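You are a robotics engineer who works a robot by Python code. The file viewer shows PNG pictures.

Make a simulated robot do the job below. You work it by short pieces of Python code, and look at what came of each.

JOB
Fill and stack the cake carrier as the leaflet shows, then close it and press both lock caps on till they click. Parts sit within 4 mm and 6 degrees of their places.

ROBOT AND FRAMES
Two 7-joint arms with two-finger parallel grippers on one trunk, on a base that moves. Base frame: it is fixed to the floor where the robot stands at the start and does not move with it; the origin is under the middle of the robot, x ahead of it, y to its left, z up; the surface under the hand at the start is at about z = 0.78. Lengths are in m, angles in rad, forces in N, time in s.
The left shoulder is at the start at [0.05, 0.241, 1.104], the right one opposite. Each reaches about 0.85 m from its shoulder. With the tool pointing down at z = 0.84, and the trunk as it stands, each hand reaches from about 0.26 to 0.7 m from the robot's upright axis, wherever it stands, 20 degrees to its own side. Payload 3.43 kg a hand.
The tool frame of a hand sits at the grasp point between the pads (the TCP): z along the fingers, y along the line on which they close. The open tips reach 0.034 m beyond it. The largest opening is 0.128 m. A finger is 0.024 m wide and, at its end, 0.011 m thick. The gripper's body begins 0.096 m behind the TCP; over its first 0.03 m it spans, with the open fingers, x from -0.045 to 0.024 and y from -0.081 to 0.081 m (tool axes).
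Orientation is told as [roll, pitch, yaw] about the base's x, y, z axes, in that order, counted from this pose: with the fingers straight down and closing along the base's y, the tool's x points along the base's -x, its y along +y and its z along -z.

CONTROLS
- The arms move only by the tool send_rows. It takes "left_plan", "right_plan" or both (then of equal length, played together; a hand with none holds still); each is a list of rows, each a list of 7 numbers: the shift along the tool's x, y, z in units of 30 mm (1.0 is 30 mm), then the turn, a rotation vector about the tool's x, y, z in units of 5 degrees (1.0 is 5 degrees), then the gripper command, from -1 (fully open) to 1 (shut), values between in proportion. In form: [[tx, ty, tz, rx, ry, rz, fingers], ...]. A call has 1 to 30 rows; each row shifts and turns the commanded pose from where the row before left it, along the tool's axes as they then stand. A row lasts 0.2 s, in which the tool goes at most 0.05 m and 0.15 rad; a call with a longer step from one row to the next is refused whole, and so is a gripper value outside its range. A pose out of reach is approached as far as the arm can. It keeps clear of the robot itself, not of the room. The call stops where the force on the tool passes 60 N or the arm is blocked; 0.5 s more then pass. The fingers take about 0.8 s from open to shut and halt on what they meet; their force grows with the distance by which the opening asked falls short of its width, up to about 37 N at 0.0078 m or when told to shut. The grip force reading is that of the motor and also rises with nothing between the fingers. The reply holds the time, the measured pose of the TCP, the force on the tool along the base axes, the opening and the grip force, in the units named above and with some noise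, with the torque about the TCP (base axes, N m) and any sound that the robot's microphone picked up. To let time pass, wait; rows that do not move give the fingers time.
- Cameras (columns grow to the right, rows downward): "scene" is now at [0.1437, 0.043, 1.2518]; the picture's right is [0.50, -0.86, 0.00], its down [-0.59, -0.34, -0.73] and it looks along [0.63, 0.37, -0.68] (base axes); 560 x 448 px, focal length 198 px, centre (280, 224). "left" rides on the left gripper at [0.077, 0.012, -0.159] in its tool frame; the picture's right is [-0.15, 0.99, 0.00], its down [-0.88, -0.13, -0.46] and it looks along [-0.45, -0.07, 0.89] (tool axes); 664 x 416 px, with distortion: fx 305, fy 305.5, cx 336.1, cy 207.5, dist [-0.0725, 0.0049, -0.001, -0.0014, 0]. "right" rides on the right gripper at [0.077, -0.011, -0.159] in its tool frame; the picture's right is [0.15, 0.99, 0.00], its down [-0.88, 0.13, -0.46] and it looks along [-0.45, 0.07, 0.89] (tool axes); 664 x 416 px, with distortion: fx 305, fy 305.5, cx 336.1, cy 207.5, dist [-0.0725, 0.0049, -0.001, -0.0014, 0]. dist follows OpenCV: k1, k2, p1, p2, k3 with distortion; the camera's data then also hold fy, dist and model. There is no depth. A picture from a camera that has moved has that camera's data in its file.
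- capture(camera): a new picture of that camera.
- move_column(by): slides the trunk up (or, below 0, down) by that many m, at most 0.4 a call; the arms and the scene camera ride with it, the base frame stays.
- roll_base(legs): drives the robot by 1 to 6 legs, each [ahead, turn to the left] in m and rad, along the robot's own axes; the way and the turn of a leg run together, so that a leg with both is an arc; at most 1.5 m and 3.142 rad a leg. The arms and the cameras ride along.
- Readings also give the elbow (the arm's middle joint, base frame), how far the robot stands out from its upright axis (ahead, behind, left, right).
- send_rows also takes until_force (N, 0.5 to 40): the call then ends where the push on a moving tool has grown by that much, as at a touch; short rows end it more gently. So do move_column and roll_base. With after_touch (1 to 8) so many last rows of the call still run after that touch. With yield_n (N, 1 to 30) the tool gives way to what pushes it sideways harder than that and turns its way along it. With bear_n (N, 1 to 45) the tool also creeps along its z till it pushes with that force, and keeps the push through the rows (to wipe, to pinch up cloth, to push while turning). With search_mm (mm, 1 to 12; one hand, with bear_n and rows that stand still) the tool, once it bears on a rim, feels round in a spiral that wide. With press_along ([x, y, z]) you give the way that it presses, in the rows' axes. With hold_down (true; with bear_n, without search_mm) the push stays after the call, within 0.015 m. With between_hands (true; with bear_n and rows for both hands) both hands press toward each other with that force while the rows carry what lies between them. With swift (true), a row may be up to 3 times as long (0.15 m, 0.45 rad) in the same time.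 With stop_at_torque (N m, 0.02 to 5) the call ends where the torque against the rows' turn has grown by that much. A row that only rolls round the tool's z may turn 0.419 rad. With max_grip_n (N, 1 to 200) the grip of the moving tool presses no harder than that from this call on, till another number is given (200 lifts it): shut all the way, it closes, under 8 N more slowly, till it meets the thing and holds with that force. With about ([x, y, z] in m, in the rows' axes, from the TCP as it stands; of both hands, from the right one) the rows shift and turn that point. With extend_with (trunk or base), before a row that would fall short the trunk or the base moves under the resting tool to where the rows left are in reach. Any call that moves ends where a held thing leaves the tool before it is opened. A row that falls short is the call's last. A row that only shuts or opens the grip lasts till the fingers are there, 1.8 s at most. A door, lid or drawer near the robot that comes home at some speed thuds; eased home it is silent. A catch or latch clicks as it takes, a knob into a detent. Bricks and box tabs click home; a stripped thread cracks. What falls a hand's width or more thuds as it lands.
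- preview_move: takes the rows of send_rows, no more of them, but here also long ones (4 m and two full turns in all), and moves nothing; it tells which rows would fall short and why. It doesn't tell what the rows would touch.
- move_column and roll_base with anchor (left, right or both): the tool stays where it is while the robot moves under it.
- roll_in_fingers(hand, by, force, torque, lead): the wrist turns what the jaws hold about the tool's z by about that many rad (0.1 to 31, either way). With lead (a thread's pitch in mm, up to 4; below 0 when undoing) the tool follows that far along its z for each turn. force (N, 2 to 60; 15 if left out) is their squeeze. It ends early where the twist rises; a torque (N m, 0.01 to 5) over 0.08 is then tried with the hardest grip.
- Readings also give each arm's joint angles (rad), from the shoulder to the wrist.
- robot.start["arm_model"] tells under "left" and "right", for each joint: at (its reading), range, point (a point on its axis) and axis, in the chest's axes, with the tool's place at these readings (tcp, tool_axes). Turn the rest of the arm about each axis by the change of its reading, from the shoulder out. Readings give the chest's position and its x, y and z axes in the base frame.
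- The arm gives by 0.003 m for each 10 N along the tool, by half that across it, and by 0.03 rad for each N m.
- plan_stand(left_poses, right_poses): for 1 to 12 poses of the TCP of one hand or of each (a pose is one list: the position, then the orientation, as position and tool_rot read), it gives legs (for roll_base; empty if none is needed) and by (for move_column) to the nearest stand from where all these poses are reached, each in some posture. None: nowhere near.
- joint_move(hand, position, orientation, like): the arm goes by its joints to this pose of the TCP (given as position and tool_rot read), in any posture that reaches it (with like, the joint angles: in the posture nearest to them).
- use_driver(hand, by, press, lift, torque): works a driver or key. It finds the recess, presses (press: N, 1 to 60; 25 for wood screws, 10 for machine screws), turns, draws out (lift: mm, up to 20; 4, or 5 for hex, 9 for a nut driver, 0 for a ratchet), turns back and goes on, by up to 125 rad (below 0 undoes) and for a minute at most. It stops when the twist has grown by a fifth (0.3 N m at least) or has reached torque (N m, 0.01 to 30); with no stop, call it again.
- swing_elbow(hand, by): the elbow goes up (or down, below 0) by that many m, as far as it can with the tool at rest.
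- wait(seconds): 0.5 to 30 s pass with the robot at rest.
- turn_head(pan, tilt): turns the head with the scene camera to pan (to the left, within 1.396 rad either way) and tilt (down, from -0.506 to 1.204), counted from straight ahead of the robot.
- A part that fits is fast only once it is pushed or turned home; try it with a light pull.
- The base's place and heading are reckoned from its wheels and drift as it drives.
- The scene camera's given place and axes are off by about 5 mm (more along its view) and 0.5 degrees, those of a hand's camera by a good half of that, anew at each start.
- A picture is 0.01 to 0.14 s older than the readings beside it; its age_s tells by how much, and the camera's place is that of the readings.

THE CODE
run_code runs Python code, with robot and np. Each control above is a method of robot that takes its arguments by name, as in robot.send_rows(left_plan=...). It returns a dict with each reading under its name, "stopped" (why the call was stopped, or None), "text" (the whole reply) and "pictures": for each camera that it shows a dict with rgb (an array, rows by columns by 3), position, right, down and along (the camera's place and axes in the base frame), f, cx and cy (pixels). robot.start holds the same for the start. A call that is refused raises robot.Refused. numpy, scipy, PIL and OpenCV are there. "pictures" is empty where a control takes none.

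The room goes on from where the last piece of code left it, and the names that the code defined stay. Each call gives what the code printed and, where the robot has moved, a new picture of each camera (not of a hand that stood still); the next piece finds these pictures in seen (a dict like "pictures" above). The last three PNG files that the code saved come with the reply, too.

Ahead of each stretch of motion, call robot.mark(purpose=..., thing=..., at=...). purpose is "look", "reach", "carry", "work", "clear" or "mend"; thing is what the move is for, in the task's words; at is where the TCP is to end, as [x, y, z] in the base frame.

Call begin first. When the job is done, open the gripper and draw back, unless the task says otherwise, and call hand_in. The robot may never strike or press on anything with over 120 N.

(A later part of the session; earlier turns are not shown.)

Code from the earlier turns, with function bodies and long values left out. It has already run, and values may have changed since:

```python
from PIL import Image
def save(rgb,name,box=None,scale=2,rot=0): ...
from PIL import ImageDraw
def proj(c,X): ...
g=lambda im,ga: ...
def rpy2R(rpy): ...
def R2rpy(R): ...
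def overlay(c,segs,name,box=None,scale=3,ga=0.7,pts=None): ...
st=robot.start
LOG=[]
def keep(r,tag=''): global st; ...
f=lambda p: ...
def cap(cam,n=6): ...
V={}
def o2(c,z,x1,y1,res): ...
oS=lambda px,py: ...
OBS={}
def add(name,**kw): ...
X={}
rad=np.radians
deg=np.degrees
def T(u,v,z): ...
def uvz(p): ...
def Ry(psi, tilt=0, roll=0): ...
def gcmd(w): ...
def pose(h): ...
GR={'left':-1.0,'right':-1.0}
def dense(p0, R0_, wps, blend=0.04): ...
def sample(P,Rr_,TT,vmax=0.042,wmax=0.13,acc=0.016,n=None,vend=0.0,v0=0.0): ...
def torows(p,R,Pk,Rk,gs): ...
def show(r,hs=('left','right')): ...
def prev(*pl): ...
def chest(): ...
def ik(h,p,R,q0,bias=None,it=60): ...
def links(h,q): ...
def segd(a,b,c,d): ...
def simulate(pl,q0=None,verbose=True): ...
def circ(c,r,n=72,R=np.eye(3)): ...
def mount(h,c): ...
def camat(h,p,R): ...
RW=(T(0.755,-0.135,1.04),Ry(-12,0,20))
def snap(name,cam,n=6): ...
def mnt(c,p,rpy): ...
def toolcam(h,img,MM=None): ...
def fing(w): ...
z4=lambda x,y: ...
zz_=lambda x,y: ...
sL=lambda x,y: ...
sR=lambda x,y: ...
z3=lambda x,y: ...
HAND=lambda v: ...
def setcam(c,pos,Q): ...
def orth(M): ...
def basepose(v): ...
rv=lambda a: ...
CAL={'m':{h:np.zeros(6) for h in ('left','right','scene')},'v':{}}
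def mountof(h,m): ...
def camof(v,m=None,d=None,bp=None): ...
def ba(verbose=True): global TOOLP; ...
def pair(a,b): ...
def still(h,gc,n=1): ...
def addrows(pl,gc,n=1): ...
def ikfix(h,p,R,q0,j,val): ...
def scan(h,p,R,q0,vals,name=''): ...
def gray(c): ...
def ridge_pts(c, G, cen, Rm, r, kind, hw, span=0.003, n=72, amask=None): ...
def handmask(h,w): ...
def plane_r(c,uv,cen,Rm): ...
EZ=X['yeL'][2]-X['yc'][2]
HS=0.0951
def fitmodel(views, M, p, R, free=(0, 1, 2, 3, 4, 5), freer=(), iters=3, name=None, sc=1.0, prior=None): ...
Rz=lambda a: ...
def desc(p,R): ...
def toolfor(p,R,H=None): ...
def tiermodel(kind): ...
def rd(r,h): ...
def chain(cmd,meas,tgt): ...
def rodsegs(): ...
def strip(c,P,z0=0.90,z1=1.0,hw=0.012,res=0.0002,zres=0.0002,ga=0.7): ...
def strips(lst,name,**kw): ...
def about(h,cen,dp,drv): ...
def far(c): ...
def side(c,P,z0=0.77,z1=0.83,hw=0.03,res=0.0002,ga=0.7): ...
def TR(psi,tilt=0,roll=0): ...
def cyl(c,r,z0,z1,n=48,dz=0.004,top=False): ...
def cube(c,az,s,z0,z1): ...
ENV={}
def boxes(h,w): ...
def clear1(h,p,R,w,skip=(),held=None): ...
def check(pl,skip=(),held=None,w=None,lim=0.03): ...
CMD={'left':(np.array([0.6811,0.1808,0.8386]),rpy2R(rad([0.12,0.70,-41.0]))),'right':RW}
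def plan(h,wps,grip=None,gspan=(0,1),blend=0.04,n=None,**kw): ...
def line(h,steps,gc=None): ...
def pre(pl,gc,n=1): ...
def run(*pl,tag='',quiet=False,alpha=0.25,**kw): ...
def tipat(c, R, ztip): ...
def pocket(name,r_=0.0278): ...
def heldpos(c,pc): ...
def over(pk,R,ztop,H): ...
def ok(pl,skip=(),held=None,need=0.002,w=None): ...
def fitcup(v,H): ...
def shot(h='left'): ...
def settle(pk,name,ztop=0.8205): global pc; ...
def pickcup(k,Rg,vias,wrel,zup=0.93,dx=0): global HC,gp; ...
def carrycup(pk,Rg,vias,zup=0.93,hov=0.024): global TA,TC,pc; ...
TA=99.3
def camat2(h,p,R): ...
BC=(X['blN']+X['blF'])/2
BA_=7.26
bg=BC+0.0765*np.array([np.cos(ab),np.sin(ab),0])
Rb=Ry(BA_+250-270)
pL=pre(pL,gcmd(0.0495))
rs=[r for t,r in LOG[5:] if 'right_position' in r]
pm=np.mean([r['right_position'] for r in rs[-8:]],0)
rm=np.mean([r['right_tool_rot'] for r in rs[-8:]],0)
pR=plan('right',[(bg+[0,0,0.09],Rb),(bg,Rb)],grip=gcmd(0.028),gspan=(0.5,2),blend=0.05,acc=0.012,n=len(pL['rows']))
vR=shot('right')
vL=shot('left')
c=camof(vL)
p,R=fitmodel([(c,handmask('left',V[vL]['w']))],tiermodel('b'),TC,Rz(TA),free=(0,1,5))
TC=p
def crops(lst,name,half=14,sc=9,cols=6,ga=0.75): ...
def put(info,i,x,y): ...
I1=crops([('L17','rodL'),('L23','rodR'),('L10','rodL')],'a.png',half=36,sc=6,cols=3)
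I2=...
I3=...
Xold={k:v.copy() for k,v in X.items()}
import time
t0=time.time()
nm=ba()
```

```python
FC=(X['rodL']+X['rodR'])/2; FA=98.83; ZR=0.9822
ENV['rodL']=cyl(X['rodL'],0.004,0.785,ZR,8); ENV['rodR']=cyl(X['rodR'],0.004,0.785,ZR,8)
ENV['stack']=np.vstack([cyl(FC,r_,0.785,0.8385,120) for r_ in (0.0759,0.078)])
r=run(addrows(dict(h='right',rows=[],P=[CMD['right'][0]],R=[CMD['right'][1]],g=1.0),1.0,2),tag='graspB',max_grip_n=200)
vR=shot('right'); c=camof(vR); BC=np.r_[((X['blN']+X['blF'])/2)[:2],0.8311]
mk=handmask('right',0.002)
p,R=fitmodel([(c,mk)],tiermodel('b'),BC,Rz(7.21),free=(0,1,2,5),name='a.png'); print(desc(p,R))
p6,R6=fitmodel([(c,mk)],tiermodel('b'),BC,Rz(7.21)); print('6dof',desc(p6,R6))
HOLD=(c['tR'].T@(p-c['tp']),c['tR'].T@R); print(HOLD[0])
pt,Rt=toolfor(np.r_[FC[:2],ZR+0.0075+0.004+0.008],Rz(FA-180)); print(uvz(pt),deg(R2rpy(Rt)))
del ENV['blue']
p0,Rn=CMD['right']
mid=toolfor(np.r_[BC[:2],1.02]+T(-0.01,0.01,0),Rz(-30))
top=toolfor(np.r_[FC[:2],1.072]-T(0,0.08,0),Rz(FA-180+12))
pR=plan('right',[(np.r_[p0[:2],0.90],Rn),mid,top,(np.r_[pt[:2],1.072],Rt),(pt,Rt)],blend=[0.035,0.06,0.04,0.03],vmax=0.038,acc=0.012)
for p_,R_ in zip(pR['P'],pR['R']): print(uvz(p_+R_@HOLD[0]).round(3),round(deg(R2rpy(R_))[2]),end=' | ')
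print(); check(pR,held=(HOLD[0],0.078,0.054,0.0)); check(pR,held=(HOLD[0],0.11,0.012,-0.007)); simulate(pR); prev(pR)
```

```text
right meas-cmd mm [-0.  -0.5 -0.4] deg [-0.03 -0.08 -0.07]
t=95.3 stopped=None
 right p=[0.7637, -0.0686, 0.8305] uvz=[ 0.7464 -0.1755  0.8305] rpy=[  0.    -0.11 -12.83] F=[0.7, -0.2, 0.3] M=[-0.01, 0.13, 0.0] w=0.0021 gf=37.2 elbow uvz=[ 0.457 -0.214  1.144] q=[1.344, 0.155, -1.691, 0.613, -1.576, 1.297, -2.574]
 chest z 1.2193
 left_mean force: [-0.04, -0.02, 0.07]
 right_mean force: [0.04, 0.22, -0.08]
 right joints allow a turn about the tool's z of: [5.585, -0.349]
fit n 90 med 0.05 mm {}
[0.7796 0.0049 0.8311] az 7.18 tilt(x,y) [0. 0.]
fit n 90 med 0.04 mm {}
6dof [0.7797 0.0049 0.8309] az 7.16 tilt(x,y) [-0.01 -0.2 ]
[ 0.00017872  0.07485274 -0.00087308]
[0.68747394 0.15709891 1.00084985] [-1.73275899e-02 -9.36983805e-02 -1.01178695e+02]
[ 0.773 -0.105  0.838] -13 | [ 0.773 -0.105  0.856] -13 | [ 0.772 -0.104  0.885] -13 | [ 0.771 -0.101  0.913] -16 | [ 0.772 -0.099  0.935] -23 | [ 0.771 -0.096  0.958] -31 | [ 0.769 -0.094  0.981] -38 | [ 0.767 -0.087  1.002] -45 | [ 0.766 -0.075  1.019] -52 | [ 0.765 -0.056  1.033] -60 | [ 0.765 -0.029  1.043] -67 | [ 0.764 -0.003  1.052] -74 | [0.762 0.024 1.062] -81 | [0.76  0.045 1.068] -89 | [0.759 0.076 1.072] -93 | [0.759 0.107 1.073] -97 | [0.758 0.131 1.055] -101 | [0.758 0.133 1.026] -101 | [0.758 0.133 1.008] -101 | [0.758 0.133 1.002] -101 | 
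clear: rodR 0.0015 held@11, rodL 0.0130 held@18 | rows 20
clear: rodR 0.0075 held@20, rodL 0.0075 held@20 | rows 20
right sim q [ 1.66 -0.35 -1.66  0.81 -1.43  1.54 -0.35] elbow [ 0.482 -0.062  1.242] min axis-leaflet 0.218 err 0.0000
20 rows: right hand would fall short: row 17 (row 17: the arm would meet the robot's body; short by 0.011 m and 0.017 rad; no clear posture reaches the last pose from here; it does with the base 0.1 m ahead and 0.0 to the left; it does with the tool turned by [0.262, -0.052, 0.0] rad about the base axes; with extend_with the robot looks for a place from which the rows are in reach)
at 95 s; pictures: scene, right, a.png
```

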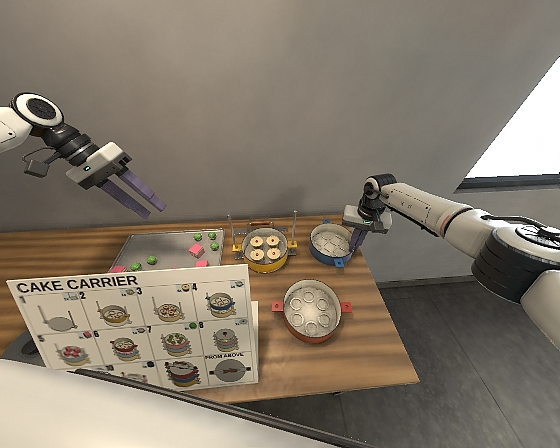

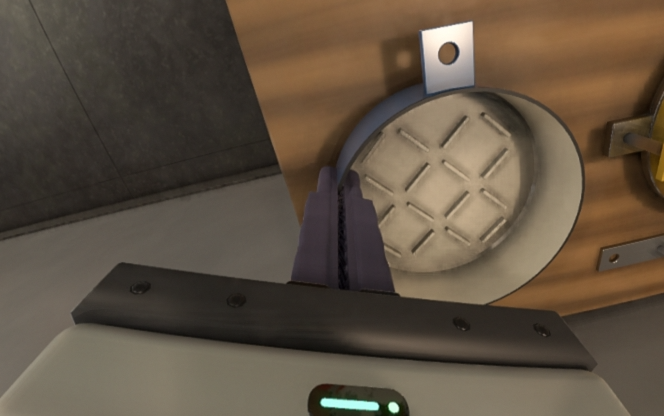

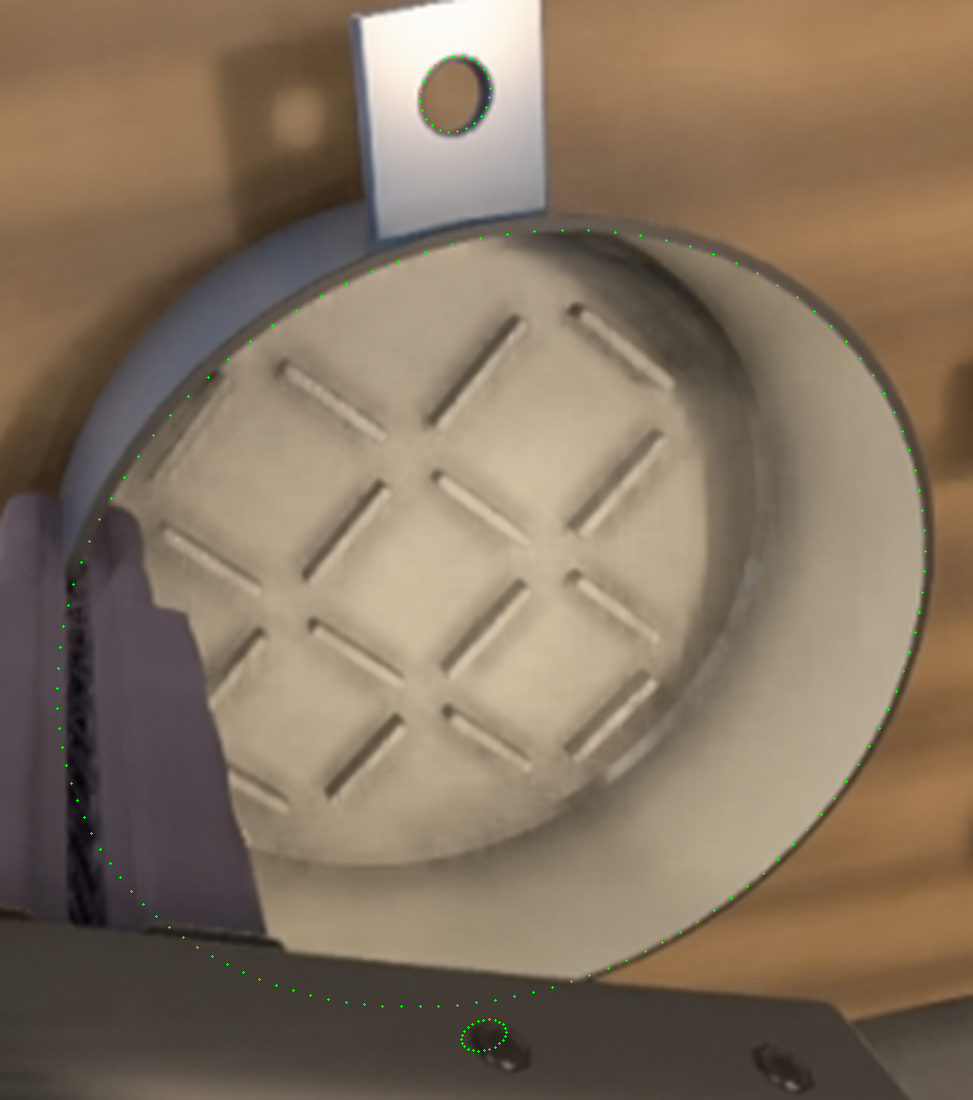

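```python
bx=np.r_[st['robot x, y, heading'][:2],0]; print(bx,st['chest position'])
def virt(p,R,th): Q=Rz(-th); return bx+Q@(p-bx),Q@R
mid=toolfor(np.r_[BC[:2],1.07]+T(-0.012,0.0,0),Rz(-42))
for th in (1.5,2.5,3.5,5):
    wps=[(np.r_[p0[:2],0.90],Rn),mid,virt(np.r_[pt[:2],1.075],Rt,th),virt(np.r_[pt[:2],0.885],Rt,th)]
    pp=plan('right',wps,blend=[0.035,0.04,0.03],vmax=0.045,acc=0.03); print(th,end=' '); prev(pp); simulate(pp)
```

```text
[0.1705 0.166  0.    ] [0.1705, 0.1642, 1.2193]
1.5 20 rows: right hand would fall short: row 19, 20 (row 19: the arm would meet the robot's body; short by 0.01 m and 0.0 rad; the last pose is in reach with the trunk moved by -0.05 m; with extend_with the robot looks for a place from which the rows are in reach)
right sim q [ 1.45 -0.34 -1.79  0.78 -1.52  1.36 -0.35] elbow [ 0.481 -0.065  1.182] min axis-leaflet 0.141 err 0.0000
2.5 20 rows: every row is in reach
right sim q [ 1.46 -0.31 -1.79  0.82 -1.52  1.36 -0.32] elbow [ 0.483 -0.075  1.183] min axis-leaflet 0.145 err 0.0000
3.5 20 rows: every row is in reach
right sim q [ 1.46 -0.28 -1.79  0.86 -1.52  1.36 -0.3 ] elbow [ 0.484 -0.085  1.184] min axis-leaflet 0.149 err 0.0000
5 20 rows: every row is in reach
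right sim q [ 1.47 -0.23 -1.79  0.91 -1.53  1.36 -0.27] elbow [ 0.485 -0.099  1.185] min axis-leaflet 0.155 err 0.0000
at 95 s; pictures: scene
```

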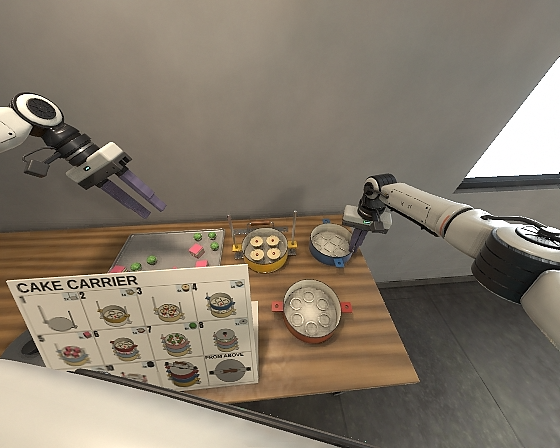

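```python
TH=4.0
pv,Rv=virt(np.r_[pt[:2],1.072],Rt,TH)
pR=plan('right',[(np.r_[p0[:2],0.90],Rn),mid,(pv,Rv)],blend=[0.035,0.045],vmax=0.038,acc=0.012)
for p_,R_ in zip(pR['P'],pR['R']): print(uvz(p_+R_@HOLD[0]).round(3),round(deg(R2rpy(R_))[2]),end=' | ')
print(); o1=check(pR,held=(HOLD[0],0.078,0.054,0.0),lim=0.05); o2=check(pR,held=(HOLD[0],0.11,0.012,-0.007),lim=0.05); t=prev(pR)
if 'every row' in t and o1['rodR'][0]>0.018 and o2['rodR'][0]>0.015:
    robot.mark(purpose='carry',thing='blue tier',at=[float(pt[0]),float(pt[1]),0.89])
    r=run(pR,tag='liftB')
    before={h:pose(h) for h in ('left','right')}; hd0=st['robot x, y, heading']
    r=keep(robot.roll_base(legs=[[0.0,float(rad(TH))]]),'turn4'); show(r); print(hd0,r['robot x, y, heading'],r['chest position'])
```

```text
[ 0.773 -0.105  0.838] -13 | [ 0.773 -0.105  0.855] -13 | [ 0.772 -0.105  0.883] -13 | [ 0.77  -0.102  0.913] -15 | [ 0.773 -0.102  0.932] -22 | [ 0.773 -0.1    0.957] -29 | [ 0.772 -0.1    0.981] -36 | [ 0.77  -0.1    1.006] -43 | [ 0.768 -0.101  1.03 ] -51 | [ 0.765 -0.098  1.052] -58 | [ 0.763 -0.086  1.066] -65 | [ 0.764 -0.06   1.071] -72 | [ 0.764 -0.032  1.071] -78 | [ 0.764 -0.003  1.071] -84 | [0.763 0.025 1.072] -90 | [0.761 0.053 1.072] -96 | [0.758 0.075 1.073] -101 | [0.757 0.088 1.073] -104 | [0.756 0.093 1.073] -105 | 
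clear: rodR 0.0347 held@13 | rows 19
clear: rodR 0.0237 held@8 | rows 19
19 rows: every row is in reach
right meas-cmd mm [ 0.5 -0.6  0.3] deg [ 0.14 -0.06  0.44]
t=99.5 stopped=None
 right p=[0.6638, 0.2175, 1.0723] uvz=[0.6878 0.1218 1.0723] rpy=[ 0.0000e+00  6.0000e-02 -1.0474e+02] F=[-1.1, 0.1, -2.1] M=[0.02, 0.18, -0.01] w=0.0021 gf=37.0 elbow uvz=[ 0.481 -0.097  1.283] q=[1.784, -0.237, -1.595, 0.899, -1.361, 1.639, -0.3]
 chest z 1.2204
 right joints allow a turn about the tool's z of: [3.316, -2.618]
t=100.4 stopped=None
 left p=[0.6712, 0.5776, 1.025] uvz=[0.7459 0.4773 1.025 ] rpy=[-26.07   0.17   7.1 ] F=[0.4, -0.1, 0.2] M=[0.01, 0.04, 0.02] w=0.0515 gf=0.0 elbow uvz=[0.451 0.629 1.228] q=[1.623, 1.286, -1.588, 1.316, 2.023, -1.513, 0.208]
 right p=[0.6598, 0.2501, 1.0731] uvz=[0.6885 0.1546 1.0731] rpy=[-6.0000e-02 -2.9000e-01 -1.0136e+02] F=[0.2, -0.2, -2.2] M=[0.05, 0.14, 0.01] w=0.0021 gf=36.8 elbow uvz=[ 0.493 -0.07   1.283] q=[1.785, -0.246, -1.597, 0.883, -1.361, 1.646, -0.298]
 chest z 1.2202
[0.1705, 0.166, -0.127] [0.1696, 0.1623, -0.059] [0.1716, 0.1644, 1.2202]
at 100 s; pictures: scene, right, left
```

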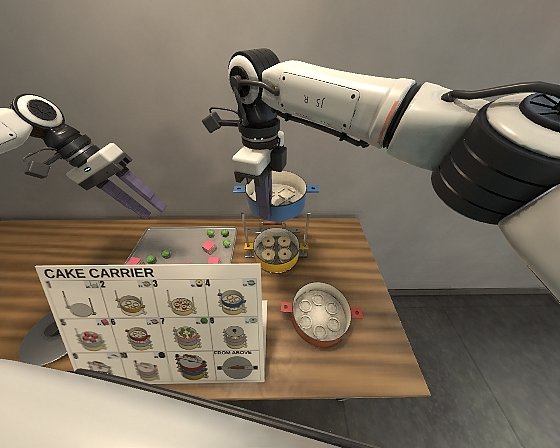

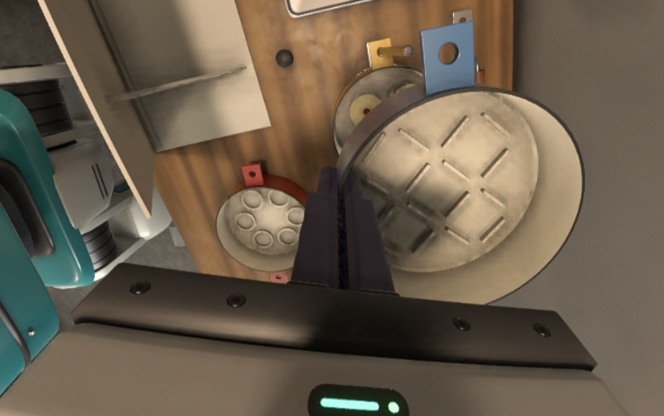

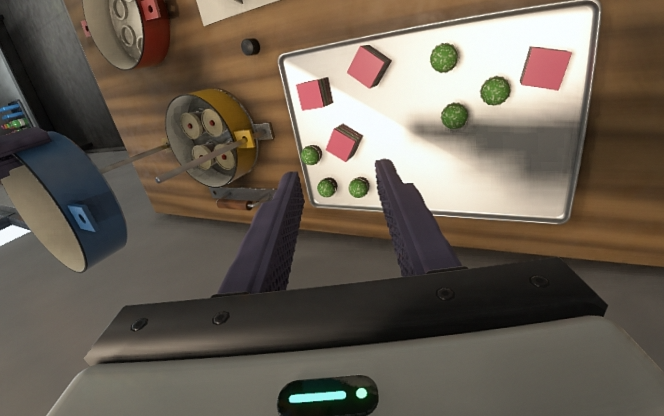

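```python
vR=shot('right'); vL=shot('left'); print(vR,vL)
I4=crops([(vR,'rodL'),(vR,'reL'),(vR,'reR'),(vR,'barL'),(vR,'lfb1'),(vR,'cap1'),(vL,'rodL'),(vL,'reL'),(vL,'lfb1'),(vL,'cap1'),(vL,'g1'),(vL,'g4'),(vL,'g3'),(vL,'rodLb'),('L26','g1'),('L26','g4'),('L26','g3'),('L26','cap1')],'a.png',half=14,sc=9)
c=camof(vR); print(c['tp'],deg(R2rpy(c['tR'])))
p,R=fitmodel([(c,handmask('right',0.002))],tiermodel('b'),c['tp']+c['tR']@HOLD[0],c['tR']@HOLD[1],name='b.png'); print(desc(p,R)); print('expected',desc(c['tp']+c['tR']@HOLD[0],c['tR']@HOLD[1]))
```

```text
R28 L29
[0.66036473 0.25046004 1.07217453] [  -0.1178176    -0.24885426 -101.38804666]
fit n 94 med 0.04 mm {}
[0.734  0.2359 1.0725] az -81.30 tilt(x,y) [0.03 0.17]
expected [0.7338 0.2359 1.0729] az -81.38 tilt(x,y) [0.13 0.13]
at 100 s; pictures: a.png, b.png
```

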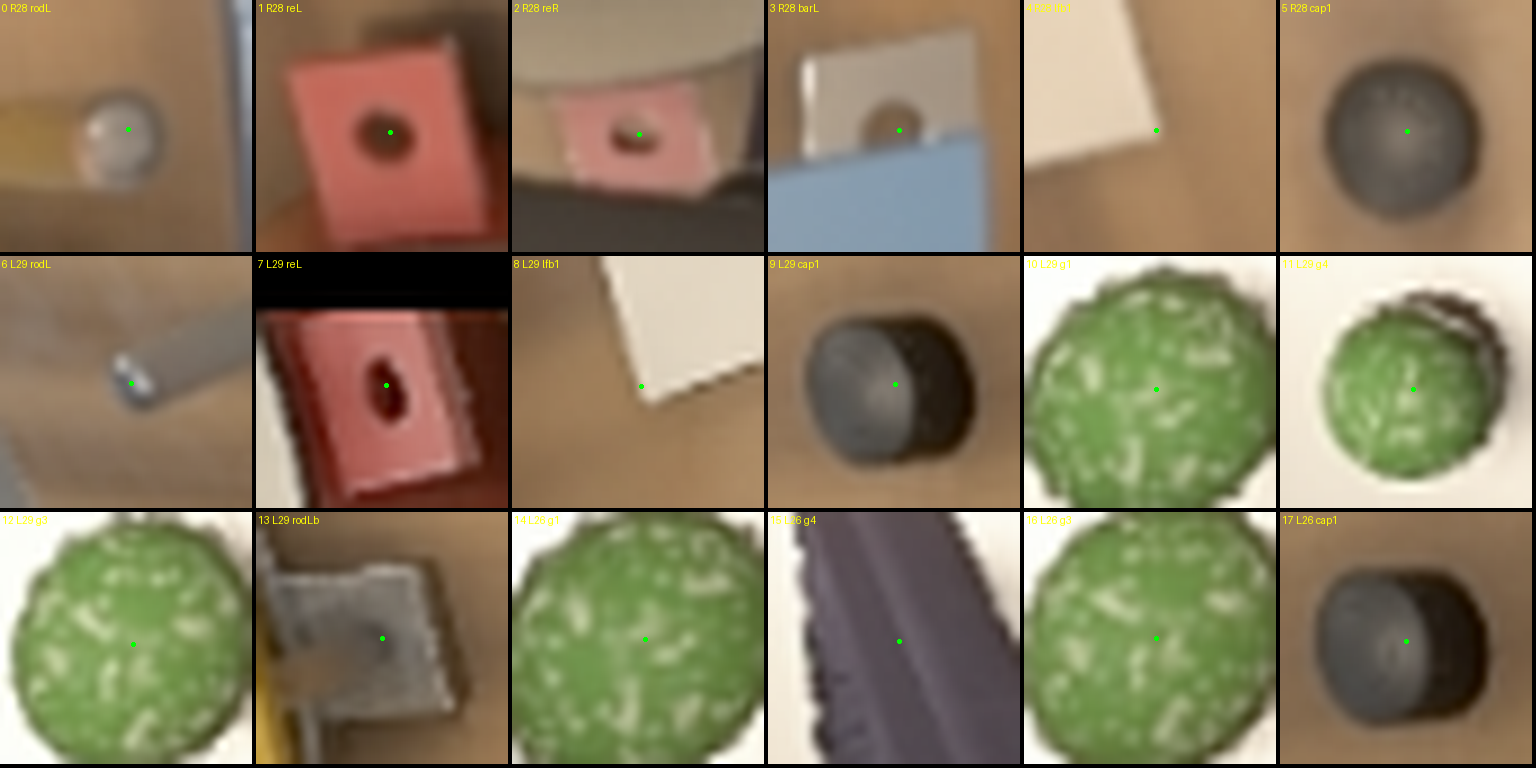

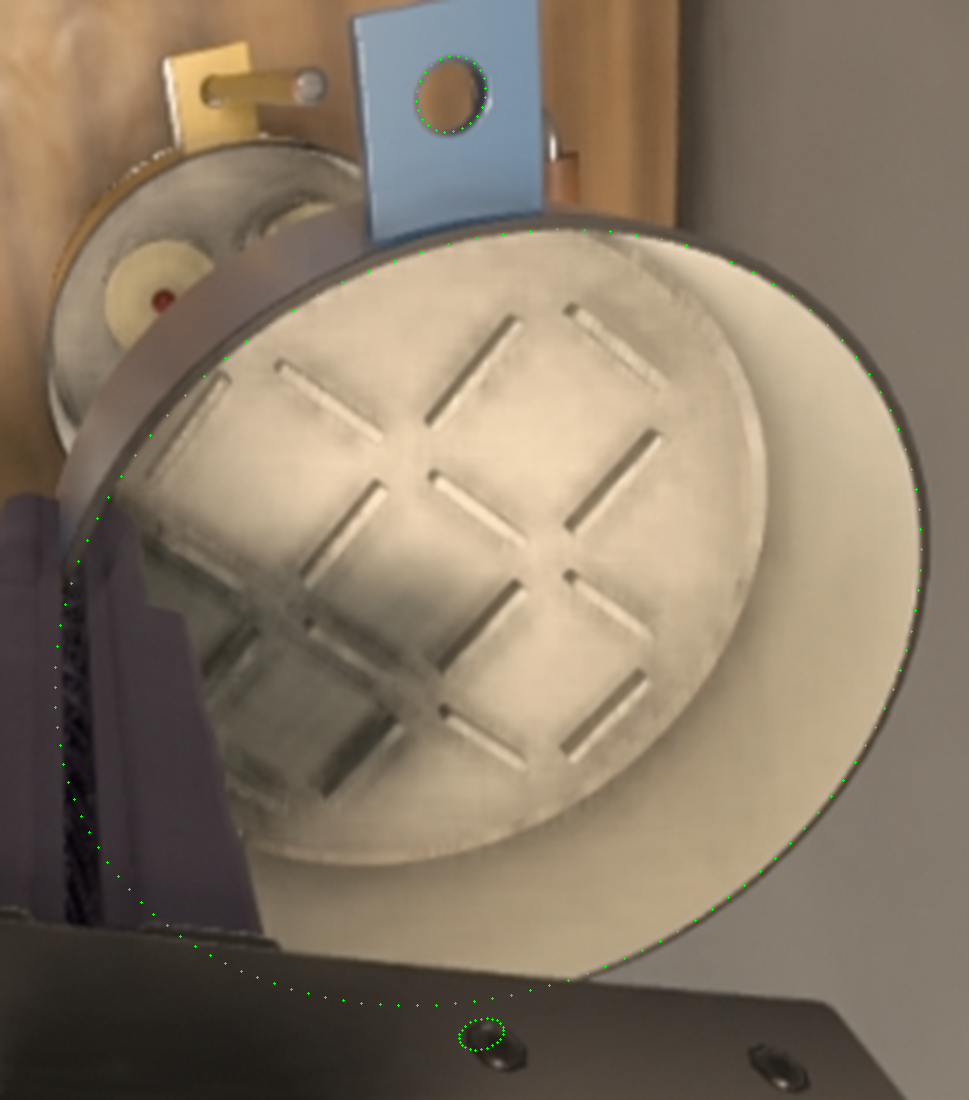

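```python
cl=camof(vL); CMD['left']=(cl['tp'],cl['tR']); CMD['right']=(c['tp'],c['tR'])
HOLD=(c['tR'].T@(p-c['tp']),c['tR'].T@R)
pt,Rt=toolfor(np.array([0.7316,0.2373,0.9997]),Rz(FA-180))
pR=plan('right',[(np.r_[pt[:2],1.05],Rt),(pt,Rt)],blend=0.015,vmax=0.022,acc=0.01); t=prev(pR)
def holes(p,R): return [p+R@[s*HS,0,EZ] for s in (1,-1)]
def lookhold(kind,h='right',o='left'):
    global vR,vL,c,p,R
    vR=shot(h); vL=shot(o); c=camof(vR); print(vR,vL,c['tp'].round(4),deg(R2rpy(c['tR'])).round(2))
    p,R=fitmodel([(c,handmask(h,0.002))],tiermodel(kind),c['tp']+c['tR']@HOLD[0],c['tR']@HOLD[1]); print(desc(p,R)); print(np.round(holes(p,R),4),X['rodR'].round(4),X['rodL'].round(4))
if 'every row' in t:
    r=run(pR,tag='hoverB')
    lookhold('b')
    snap('S30','scene')
    strips([(vR,'rodL'),(vL,'rodL'),(vL,'rodR'),('S30','rodL'),('S30','rodR')],'a.png',z0=0.92,z1=1.02,res=0.00012,zres=0.00012)
    overlay(c,[],'b.png',(400,10,490,100),10,0.8,pts=np.vstack([circ(holes(p,R)[1],0.005,24),circ(X['rodL'],0.0038,24)]))
```

```text
6 rows: every row is in reach
right meas-cmd mm [-1.2  0.7 -0.1] deg [-0.26  0.05  0.01]
t=101.9 stopped=None
 right p=[0.6568, 0.2524, 0.9993] uvz=[0.6858 0.1573 0.9993] rpy=[  -0.11   -0.34 -101.24] F=[0.2, -0.2, -1.9] M=[0.05, 0.12, 0.0] w=0.0021 gf=36.9 elbow uvz=[ 0.504 -0.08   1.246] q=[1.665, -0.23, -1.672, 0.951, -1.424, 1.529, -0.26]
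 chest z 1.2204
 right joints allow a turn about the tool's z of: [3.316, -2.618]
R30 L31 [0.6564 0.2529 0.999 ] [  -0.19   -0.31 -101.29]
fit n 93 med 0.04 mm {}
[0.73   0.2384 0.9993] az -81.31 tilt(x,y) [0.2  0.24]
[[0.7443 0.1444 0.9922]
 [0.7156 0.3324 0.9915]] [0.7465 0.1442 0.9822] [0.7174 0.3319 0.9822]
at 102 s; pictures: scene, right, a.png, b.png
```

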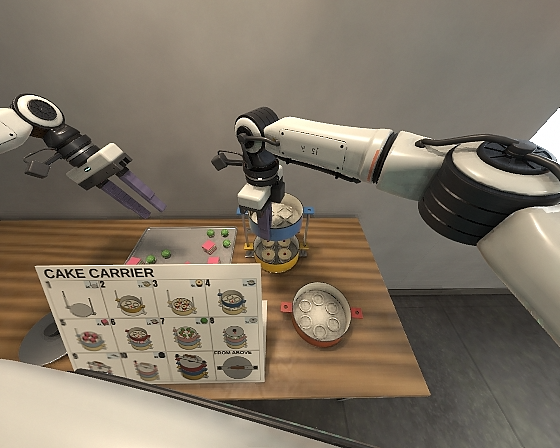

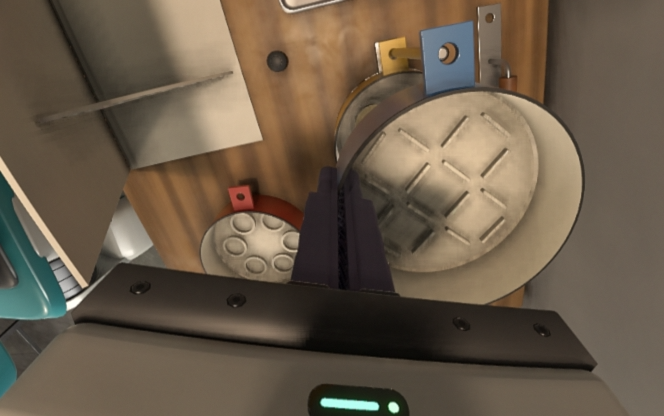

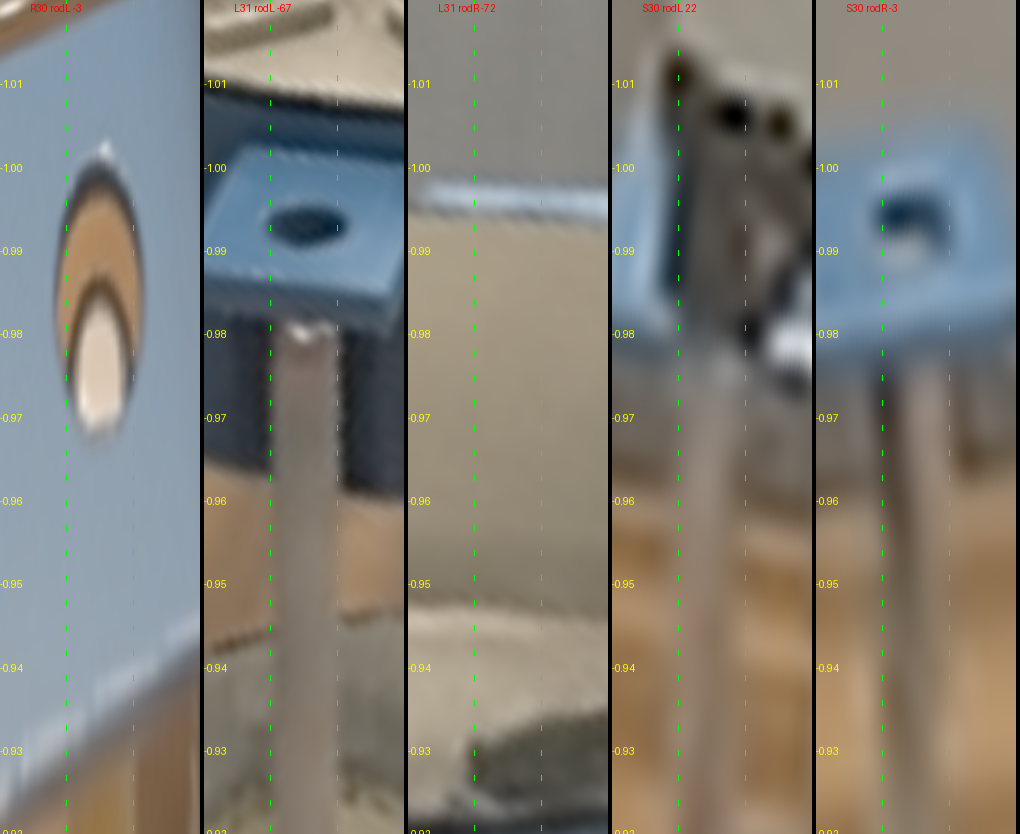

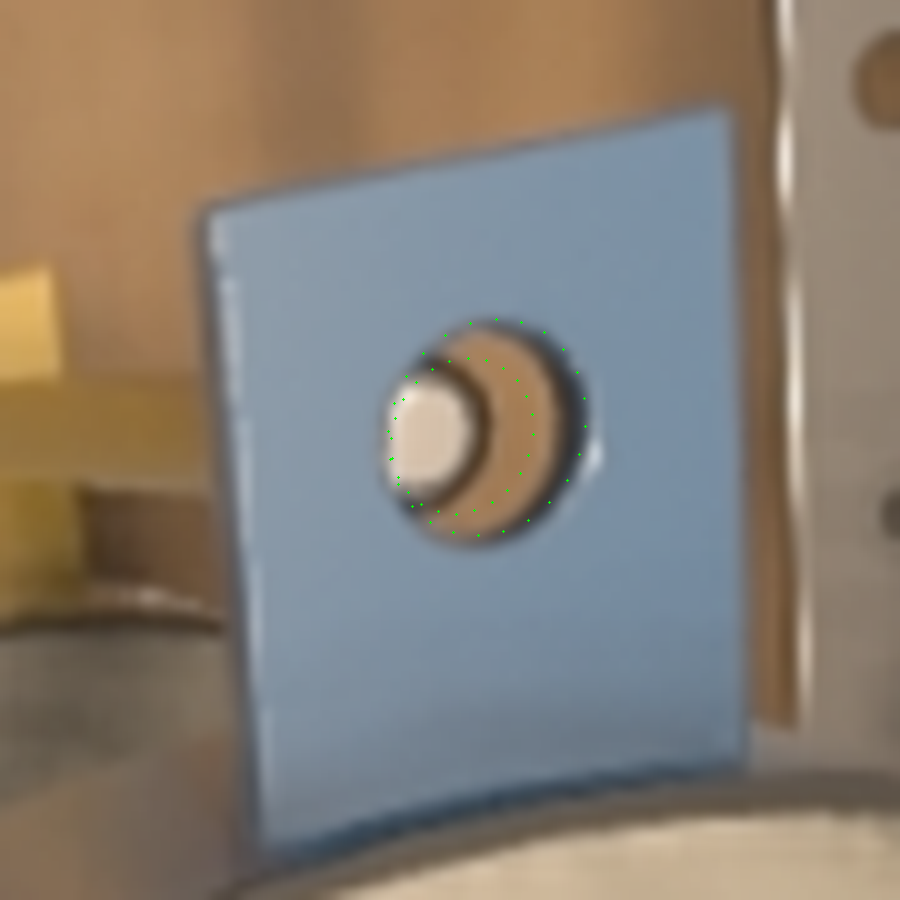

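```python
I5=crops([(vR,'rodL'),(vR,'reL'),(vR,'barL'),(vR,'lfb1'),(vR,'cap1'),(vR,np.r_[X['rodL'][:2],0.831])],'a.png',half=14,sc=9)
cl=camof(vL)
overlay(cl,rodsegs(),'b.png',(30,120,200,240),8,0.7,pts=np.vstack([circ(p,0.0759,100,R)]+[circ(hh,0.005,16) for hh in holes(p,R)]))
pl_,Rl_=fitmodel([(cl,None)],tiermodel('b'),p,R,free=(0,1)); print(desc(pl_,Rl_))
print(V[vR]['tcp'],V[vR]['position'],basepose(vR)[0], V['R28']['tcp'],V['R28']['position'])
```

```text
fit n 77 med 0.48 mm {}
[0.7318 0.2374 0.9993] az -81.31 tilt(x,y) [0.2  0.24]
[0.6568 0.2524 0.9993] [0.6609 0.3312 1.1575] [0.65637093 0.2529074  0.99895315] [0.6598 0.2501 1.0731] [0.6657 0.3285 1.2302]
at 102 s; pictures: a.png, b.png
```

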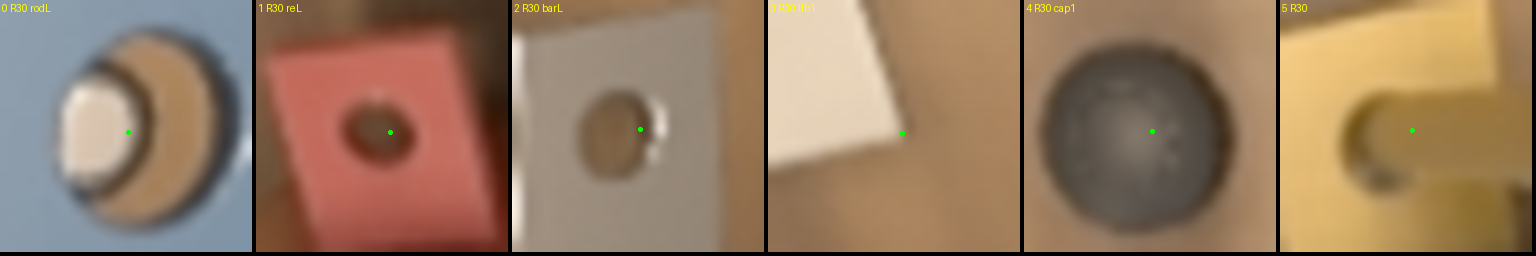

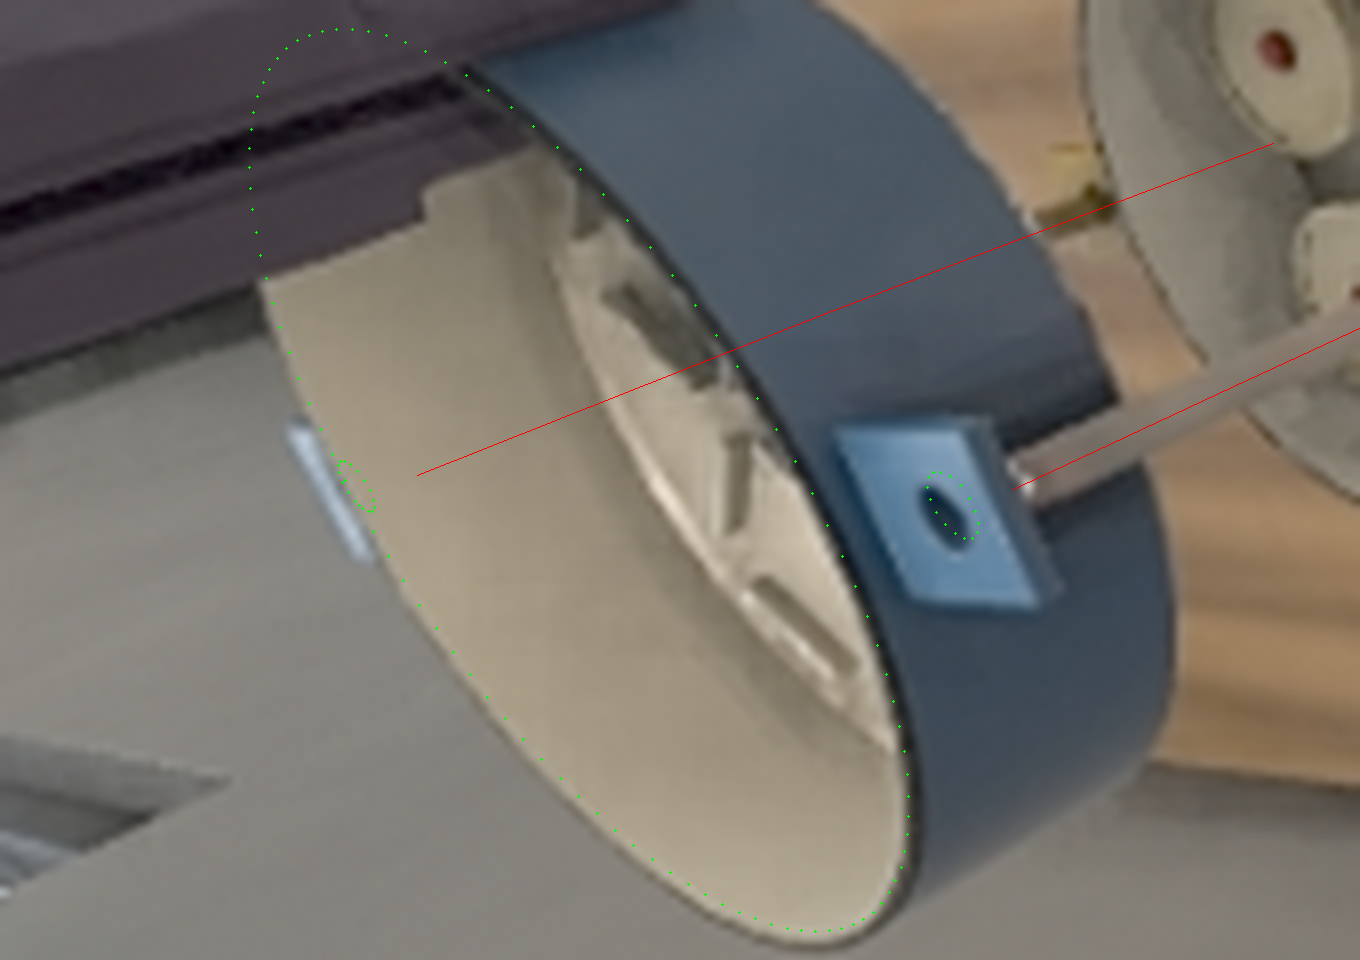

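```python
def aboutc(h,cen,dp,drv):
    p_,R_=CMD[h]; Q=rv(np.radians(drv)); return np.array(cen)+Q@(p_-np.array(cen))+np.array(dp),Q@R_
def steps(h,first,dzs):
    p0,R0_=CMD[h]; Pk=[first[0]]+[first[0]-[0,0,z] for z in np.cumsum(dzs)]; Rk=[first[1]]*len(Pk)
    return dict(h=h,rows=torows(p0,R0_,Pk,Rk,[GR[h]]*len(Pk)),P=Pk,R=Rk,g=GR[h])
pR=steps('right',aboutc('right',p,[0.0003,0,-0.002],[0,0,0.4]),[0.003]*3+[0.005]*3)
r=run(pR,tag='threadB',until_force=5)
lookhold('b'); snap('S32','scene')
strips([(vR,'rodL'),(vL,'rodL'),(vL,'rodR'),('S32','rodL'),('S32','rodR')],'a.png',z0=0.92,z1=1.02,res=0.00012,zres=0.00012)
overlay(c,[],'b.png',(400,10,490,100),10,0.8)
```

```text
right meas-cmd mm [-0.9  1.1 -0.8] deg [-0.01 -0.18 -0.1 ]
t=103.7 stopped=None
 right p=[0.657, 0.2525, 0.9726] uvz=[0.686  0.1574 0.9726] rpy=[ 6.0000e-02 -1.1000e-01 -1.0096e+02] F=[-0.1, -0.6, -2.2] M=[0.03, 0.13, -0.06] w=0.0021 gf=36.7 elbow uvz=[ 0.503 -0.076  1.233] q=[1.62, -0.229, -1.702, 0.955, -1.452, 1.485, -0.265]
 chest z 1.2204
 right joints allow a turn about the tool's z of: [3.316, -2.618]
R32 L33 [0.6572 0.2527 0.9723] [-2.0000e-02 -1.1000e-01 -1.0097e+02]
fit n 90 med 0.05 mm {}
[0.7309 0.2386 0.9728] az -81.01 tilt(x,y) [-0.08  0.07]
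[[0.7458 0.1446 0.9654]
 [0.716  0.3325 0.9652]] [0.7465 0.1442 0.9822] [0.7174 0.3319 0.9822]
at 104 s; pictures: scene, right, a.png, b.png
```

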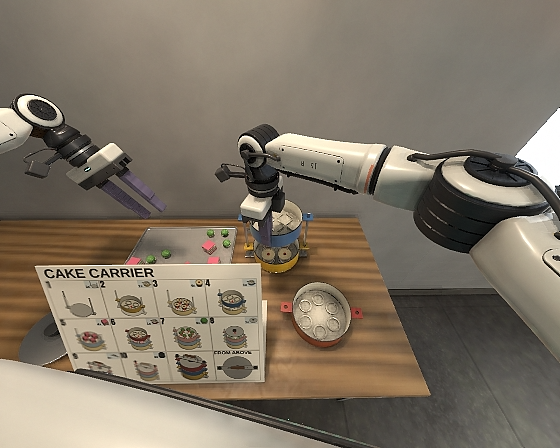

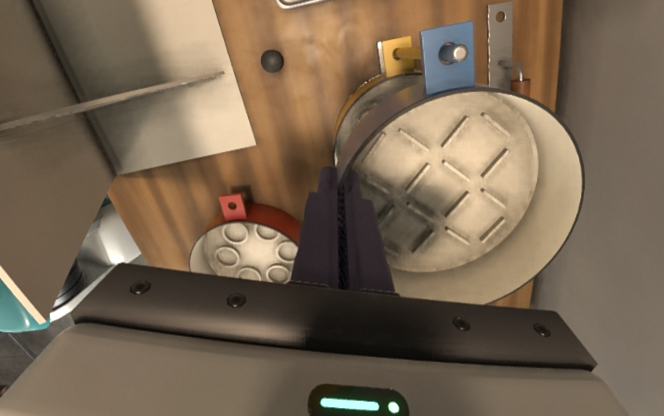

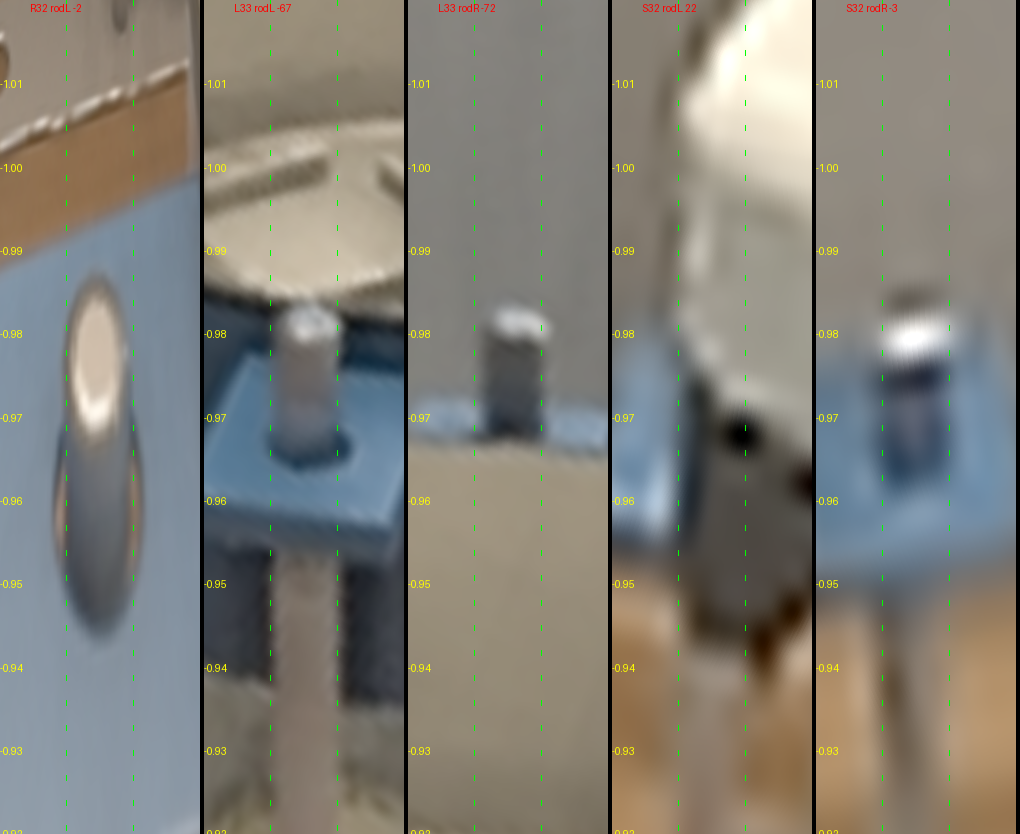

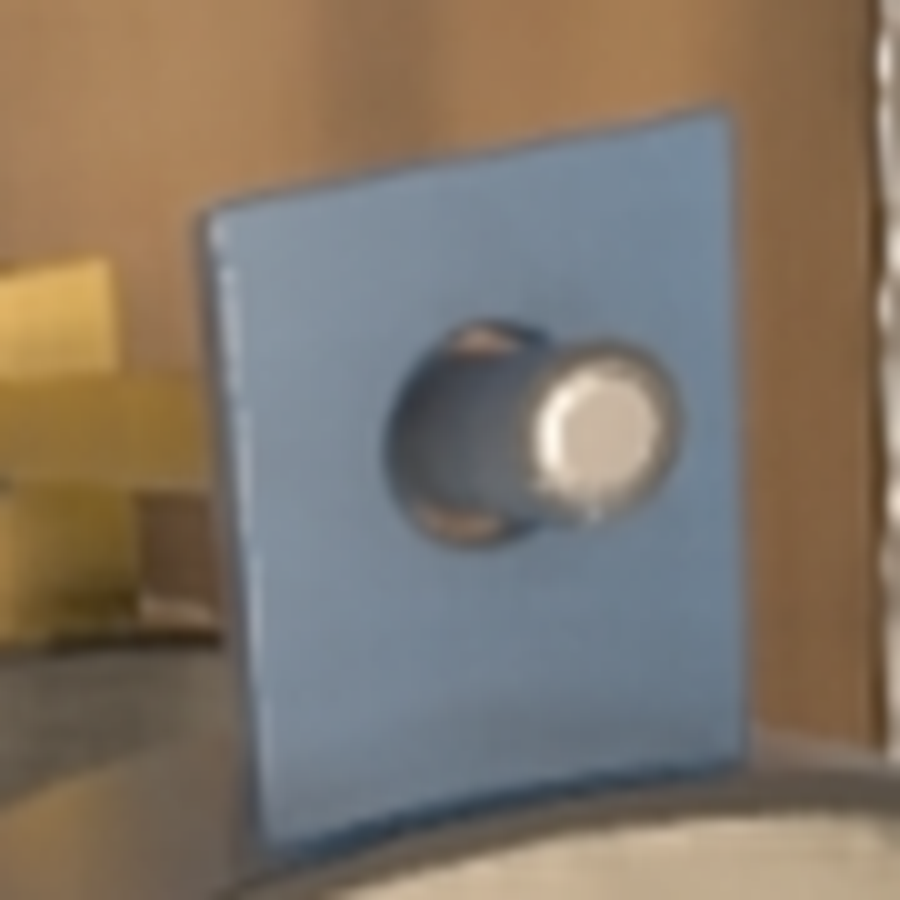

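```python
pR=line('right',[[0,0,-0.005]]*15+[[0,0,-0.003]]*6)
check(pR,skip=('stack','cFL','cFR','cNL','cNR'),w=0.002); simulate(pR); t=prev(pR)
if 'every row' in t:
    r=run(pR,tag='seatB',until_force=5)
    lookhold('b')
    save(g(V[vL]['rgb'],0.7),'a.png',(110,60,290,220),7)
```

```text
clear:  | rows 21
right sim q [ 1.45 -0.26 -1.8   0.87 -1.53  1.35 -0.3 ] elbow [ 0.499 -0.068  1.182] min axis-leaflet 0.137 err 0.0000
21 rows: every row is in reach
right meas-cmd mm [-0.9 -0.2  0. ] deg [-0.02 -0.19 -0.08]
t=108.2 stopped=stopped in row 20 (right hand): the force on the tool changed by as much as was asked; the commanded pose now lies on the row's line, as far along as the tool got
 right p=[0.6568, 0.2515, 0.8903] uvz=[0.6857 0.1564 0.8903] rpy=[   0.11   -0.11 -100.96] F=[2.2, 0.1, 0.6] M=[0.02, 0.09, -0.03] w=0.0021 gf=37.1 elbow uvz=[ 0.502 -0.072  1.188] q=[1.475, -0.253, -1.789, 0.902, -1.525, 1.361, -0.281]
 chest z 1.2204
 right joints allow a turn about the tool's z of: [3.316, -2.618]
 stopped in row 20 (right hand): the force on the tool changed by as much as was asked; the commanded pose now lies on the row's line, as far along as the tool got
R34 L35 [0.6561 0.252  0.8902] [ 1.2000e-01 -5.0000e-02 -1.0091e+02]
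fit n 85 med 0.04 mm {}
[0.7297 0.238  0.891 ] az -80.93 tilt(x,y) [-0.2  -0.02]
[[0.7448 0.1441 0.8835]
 [0.7148 0.3319 0.8835]] [0.7465 0.1442 0.9822] [0.7174 0.3319 0.9822]
at 108 s; pictures: scene, right, a.png
```

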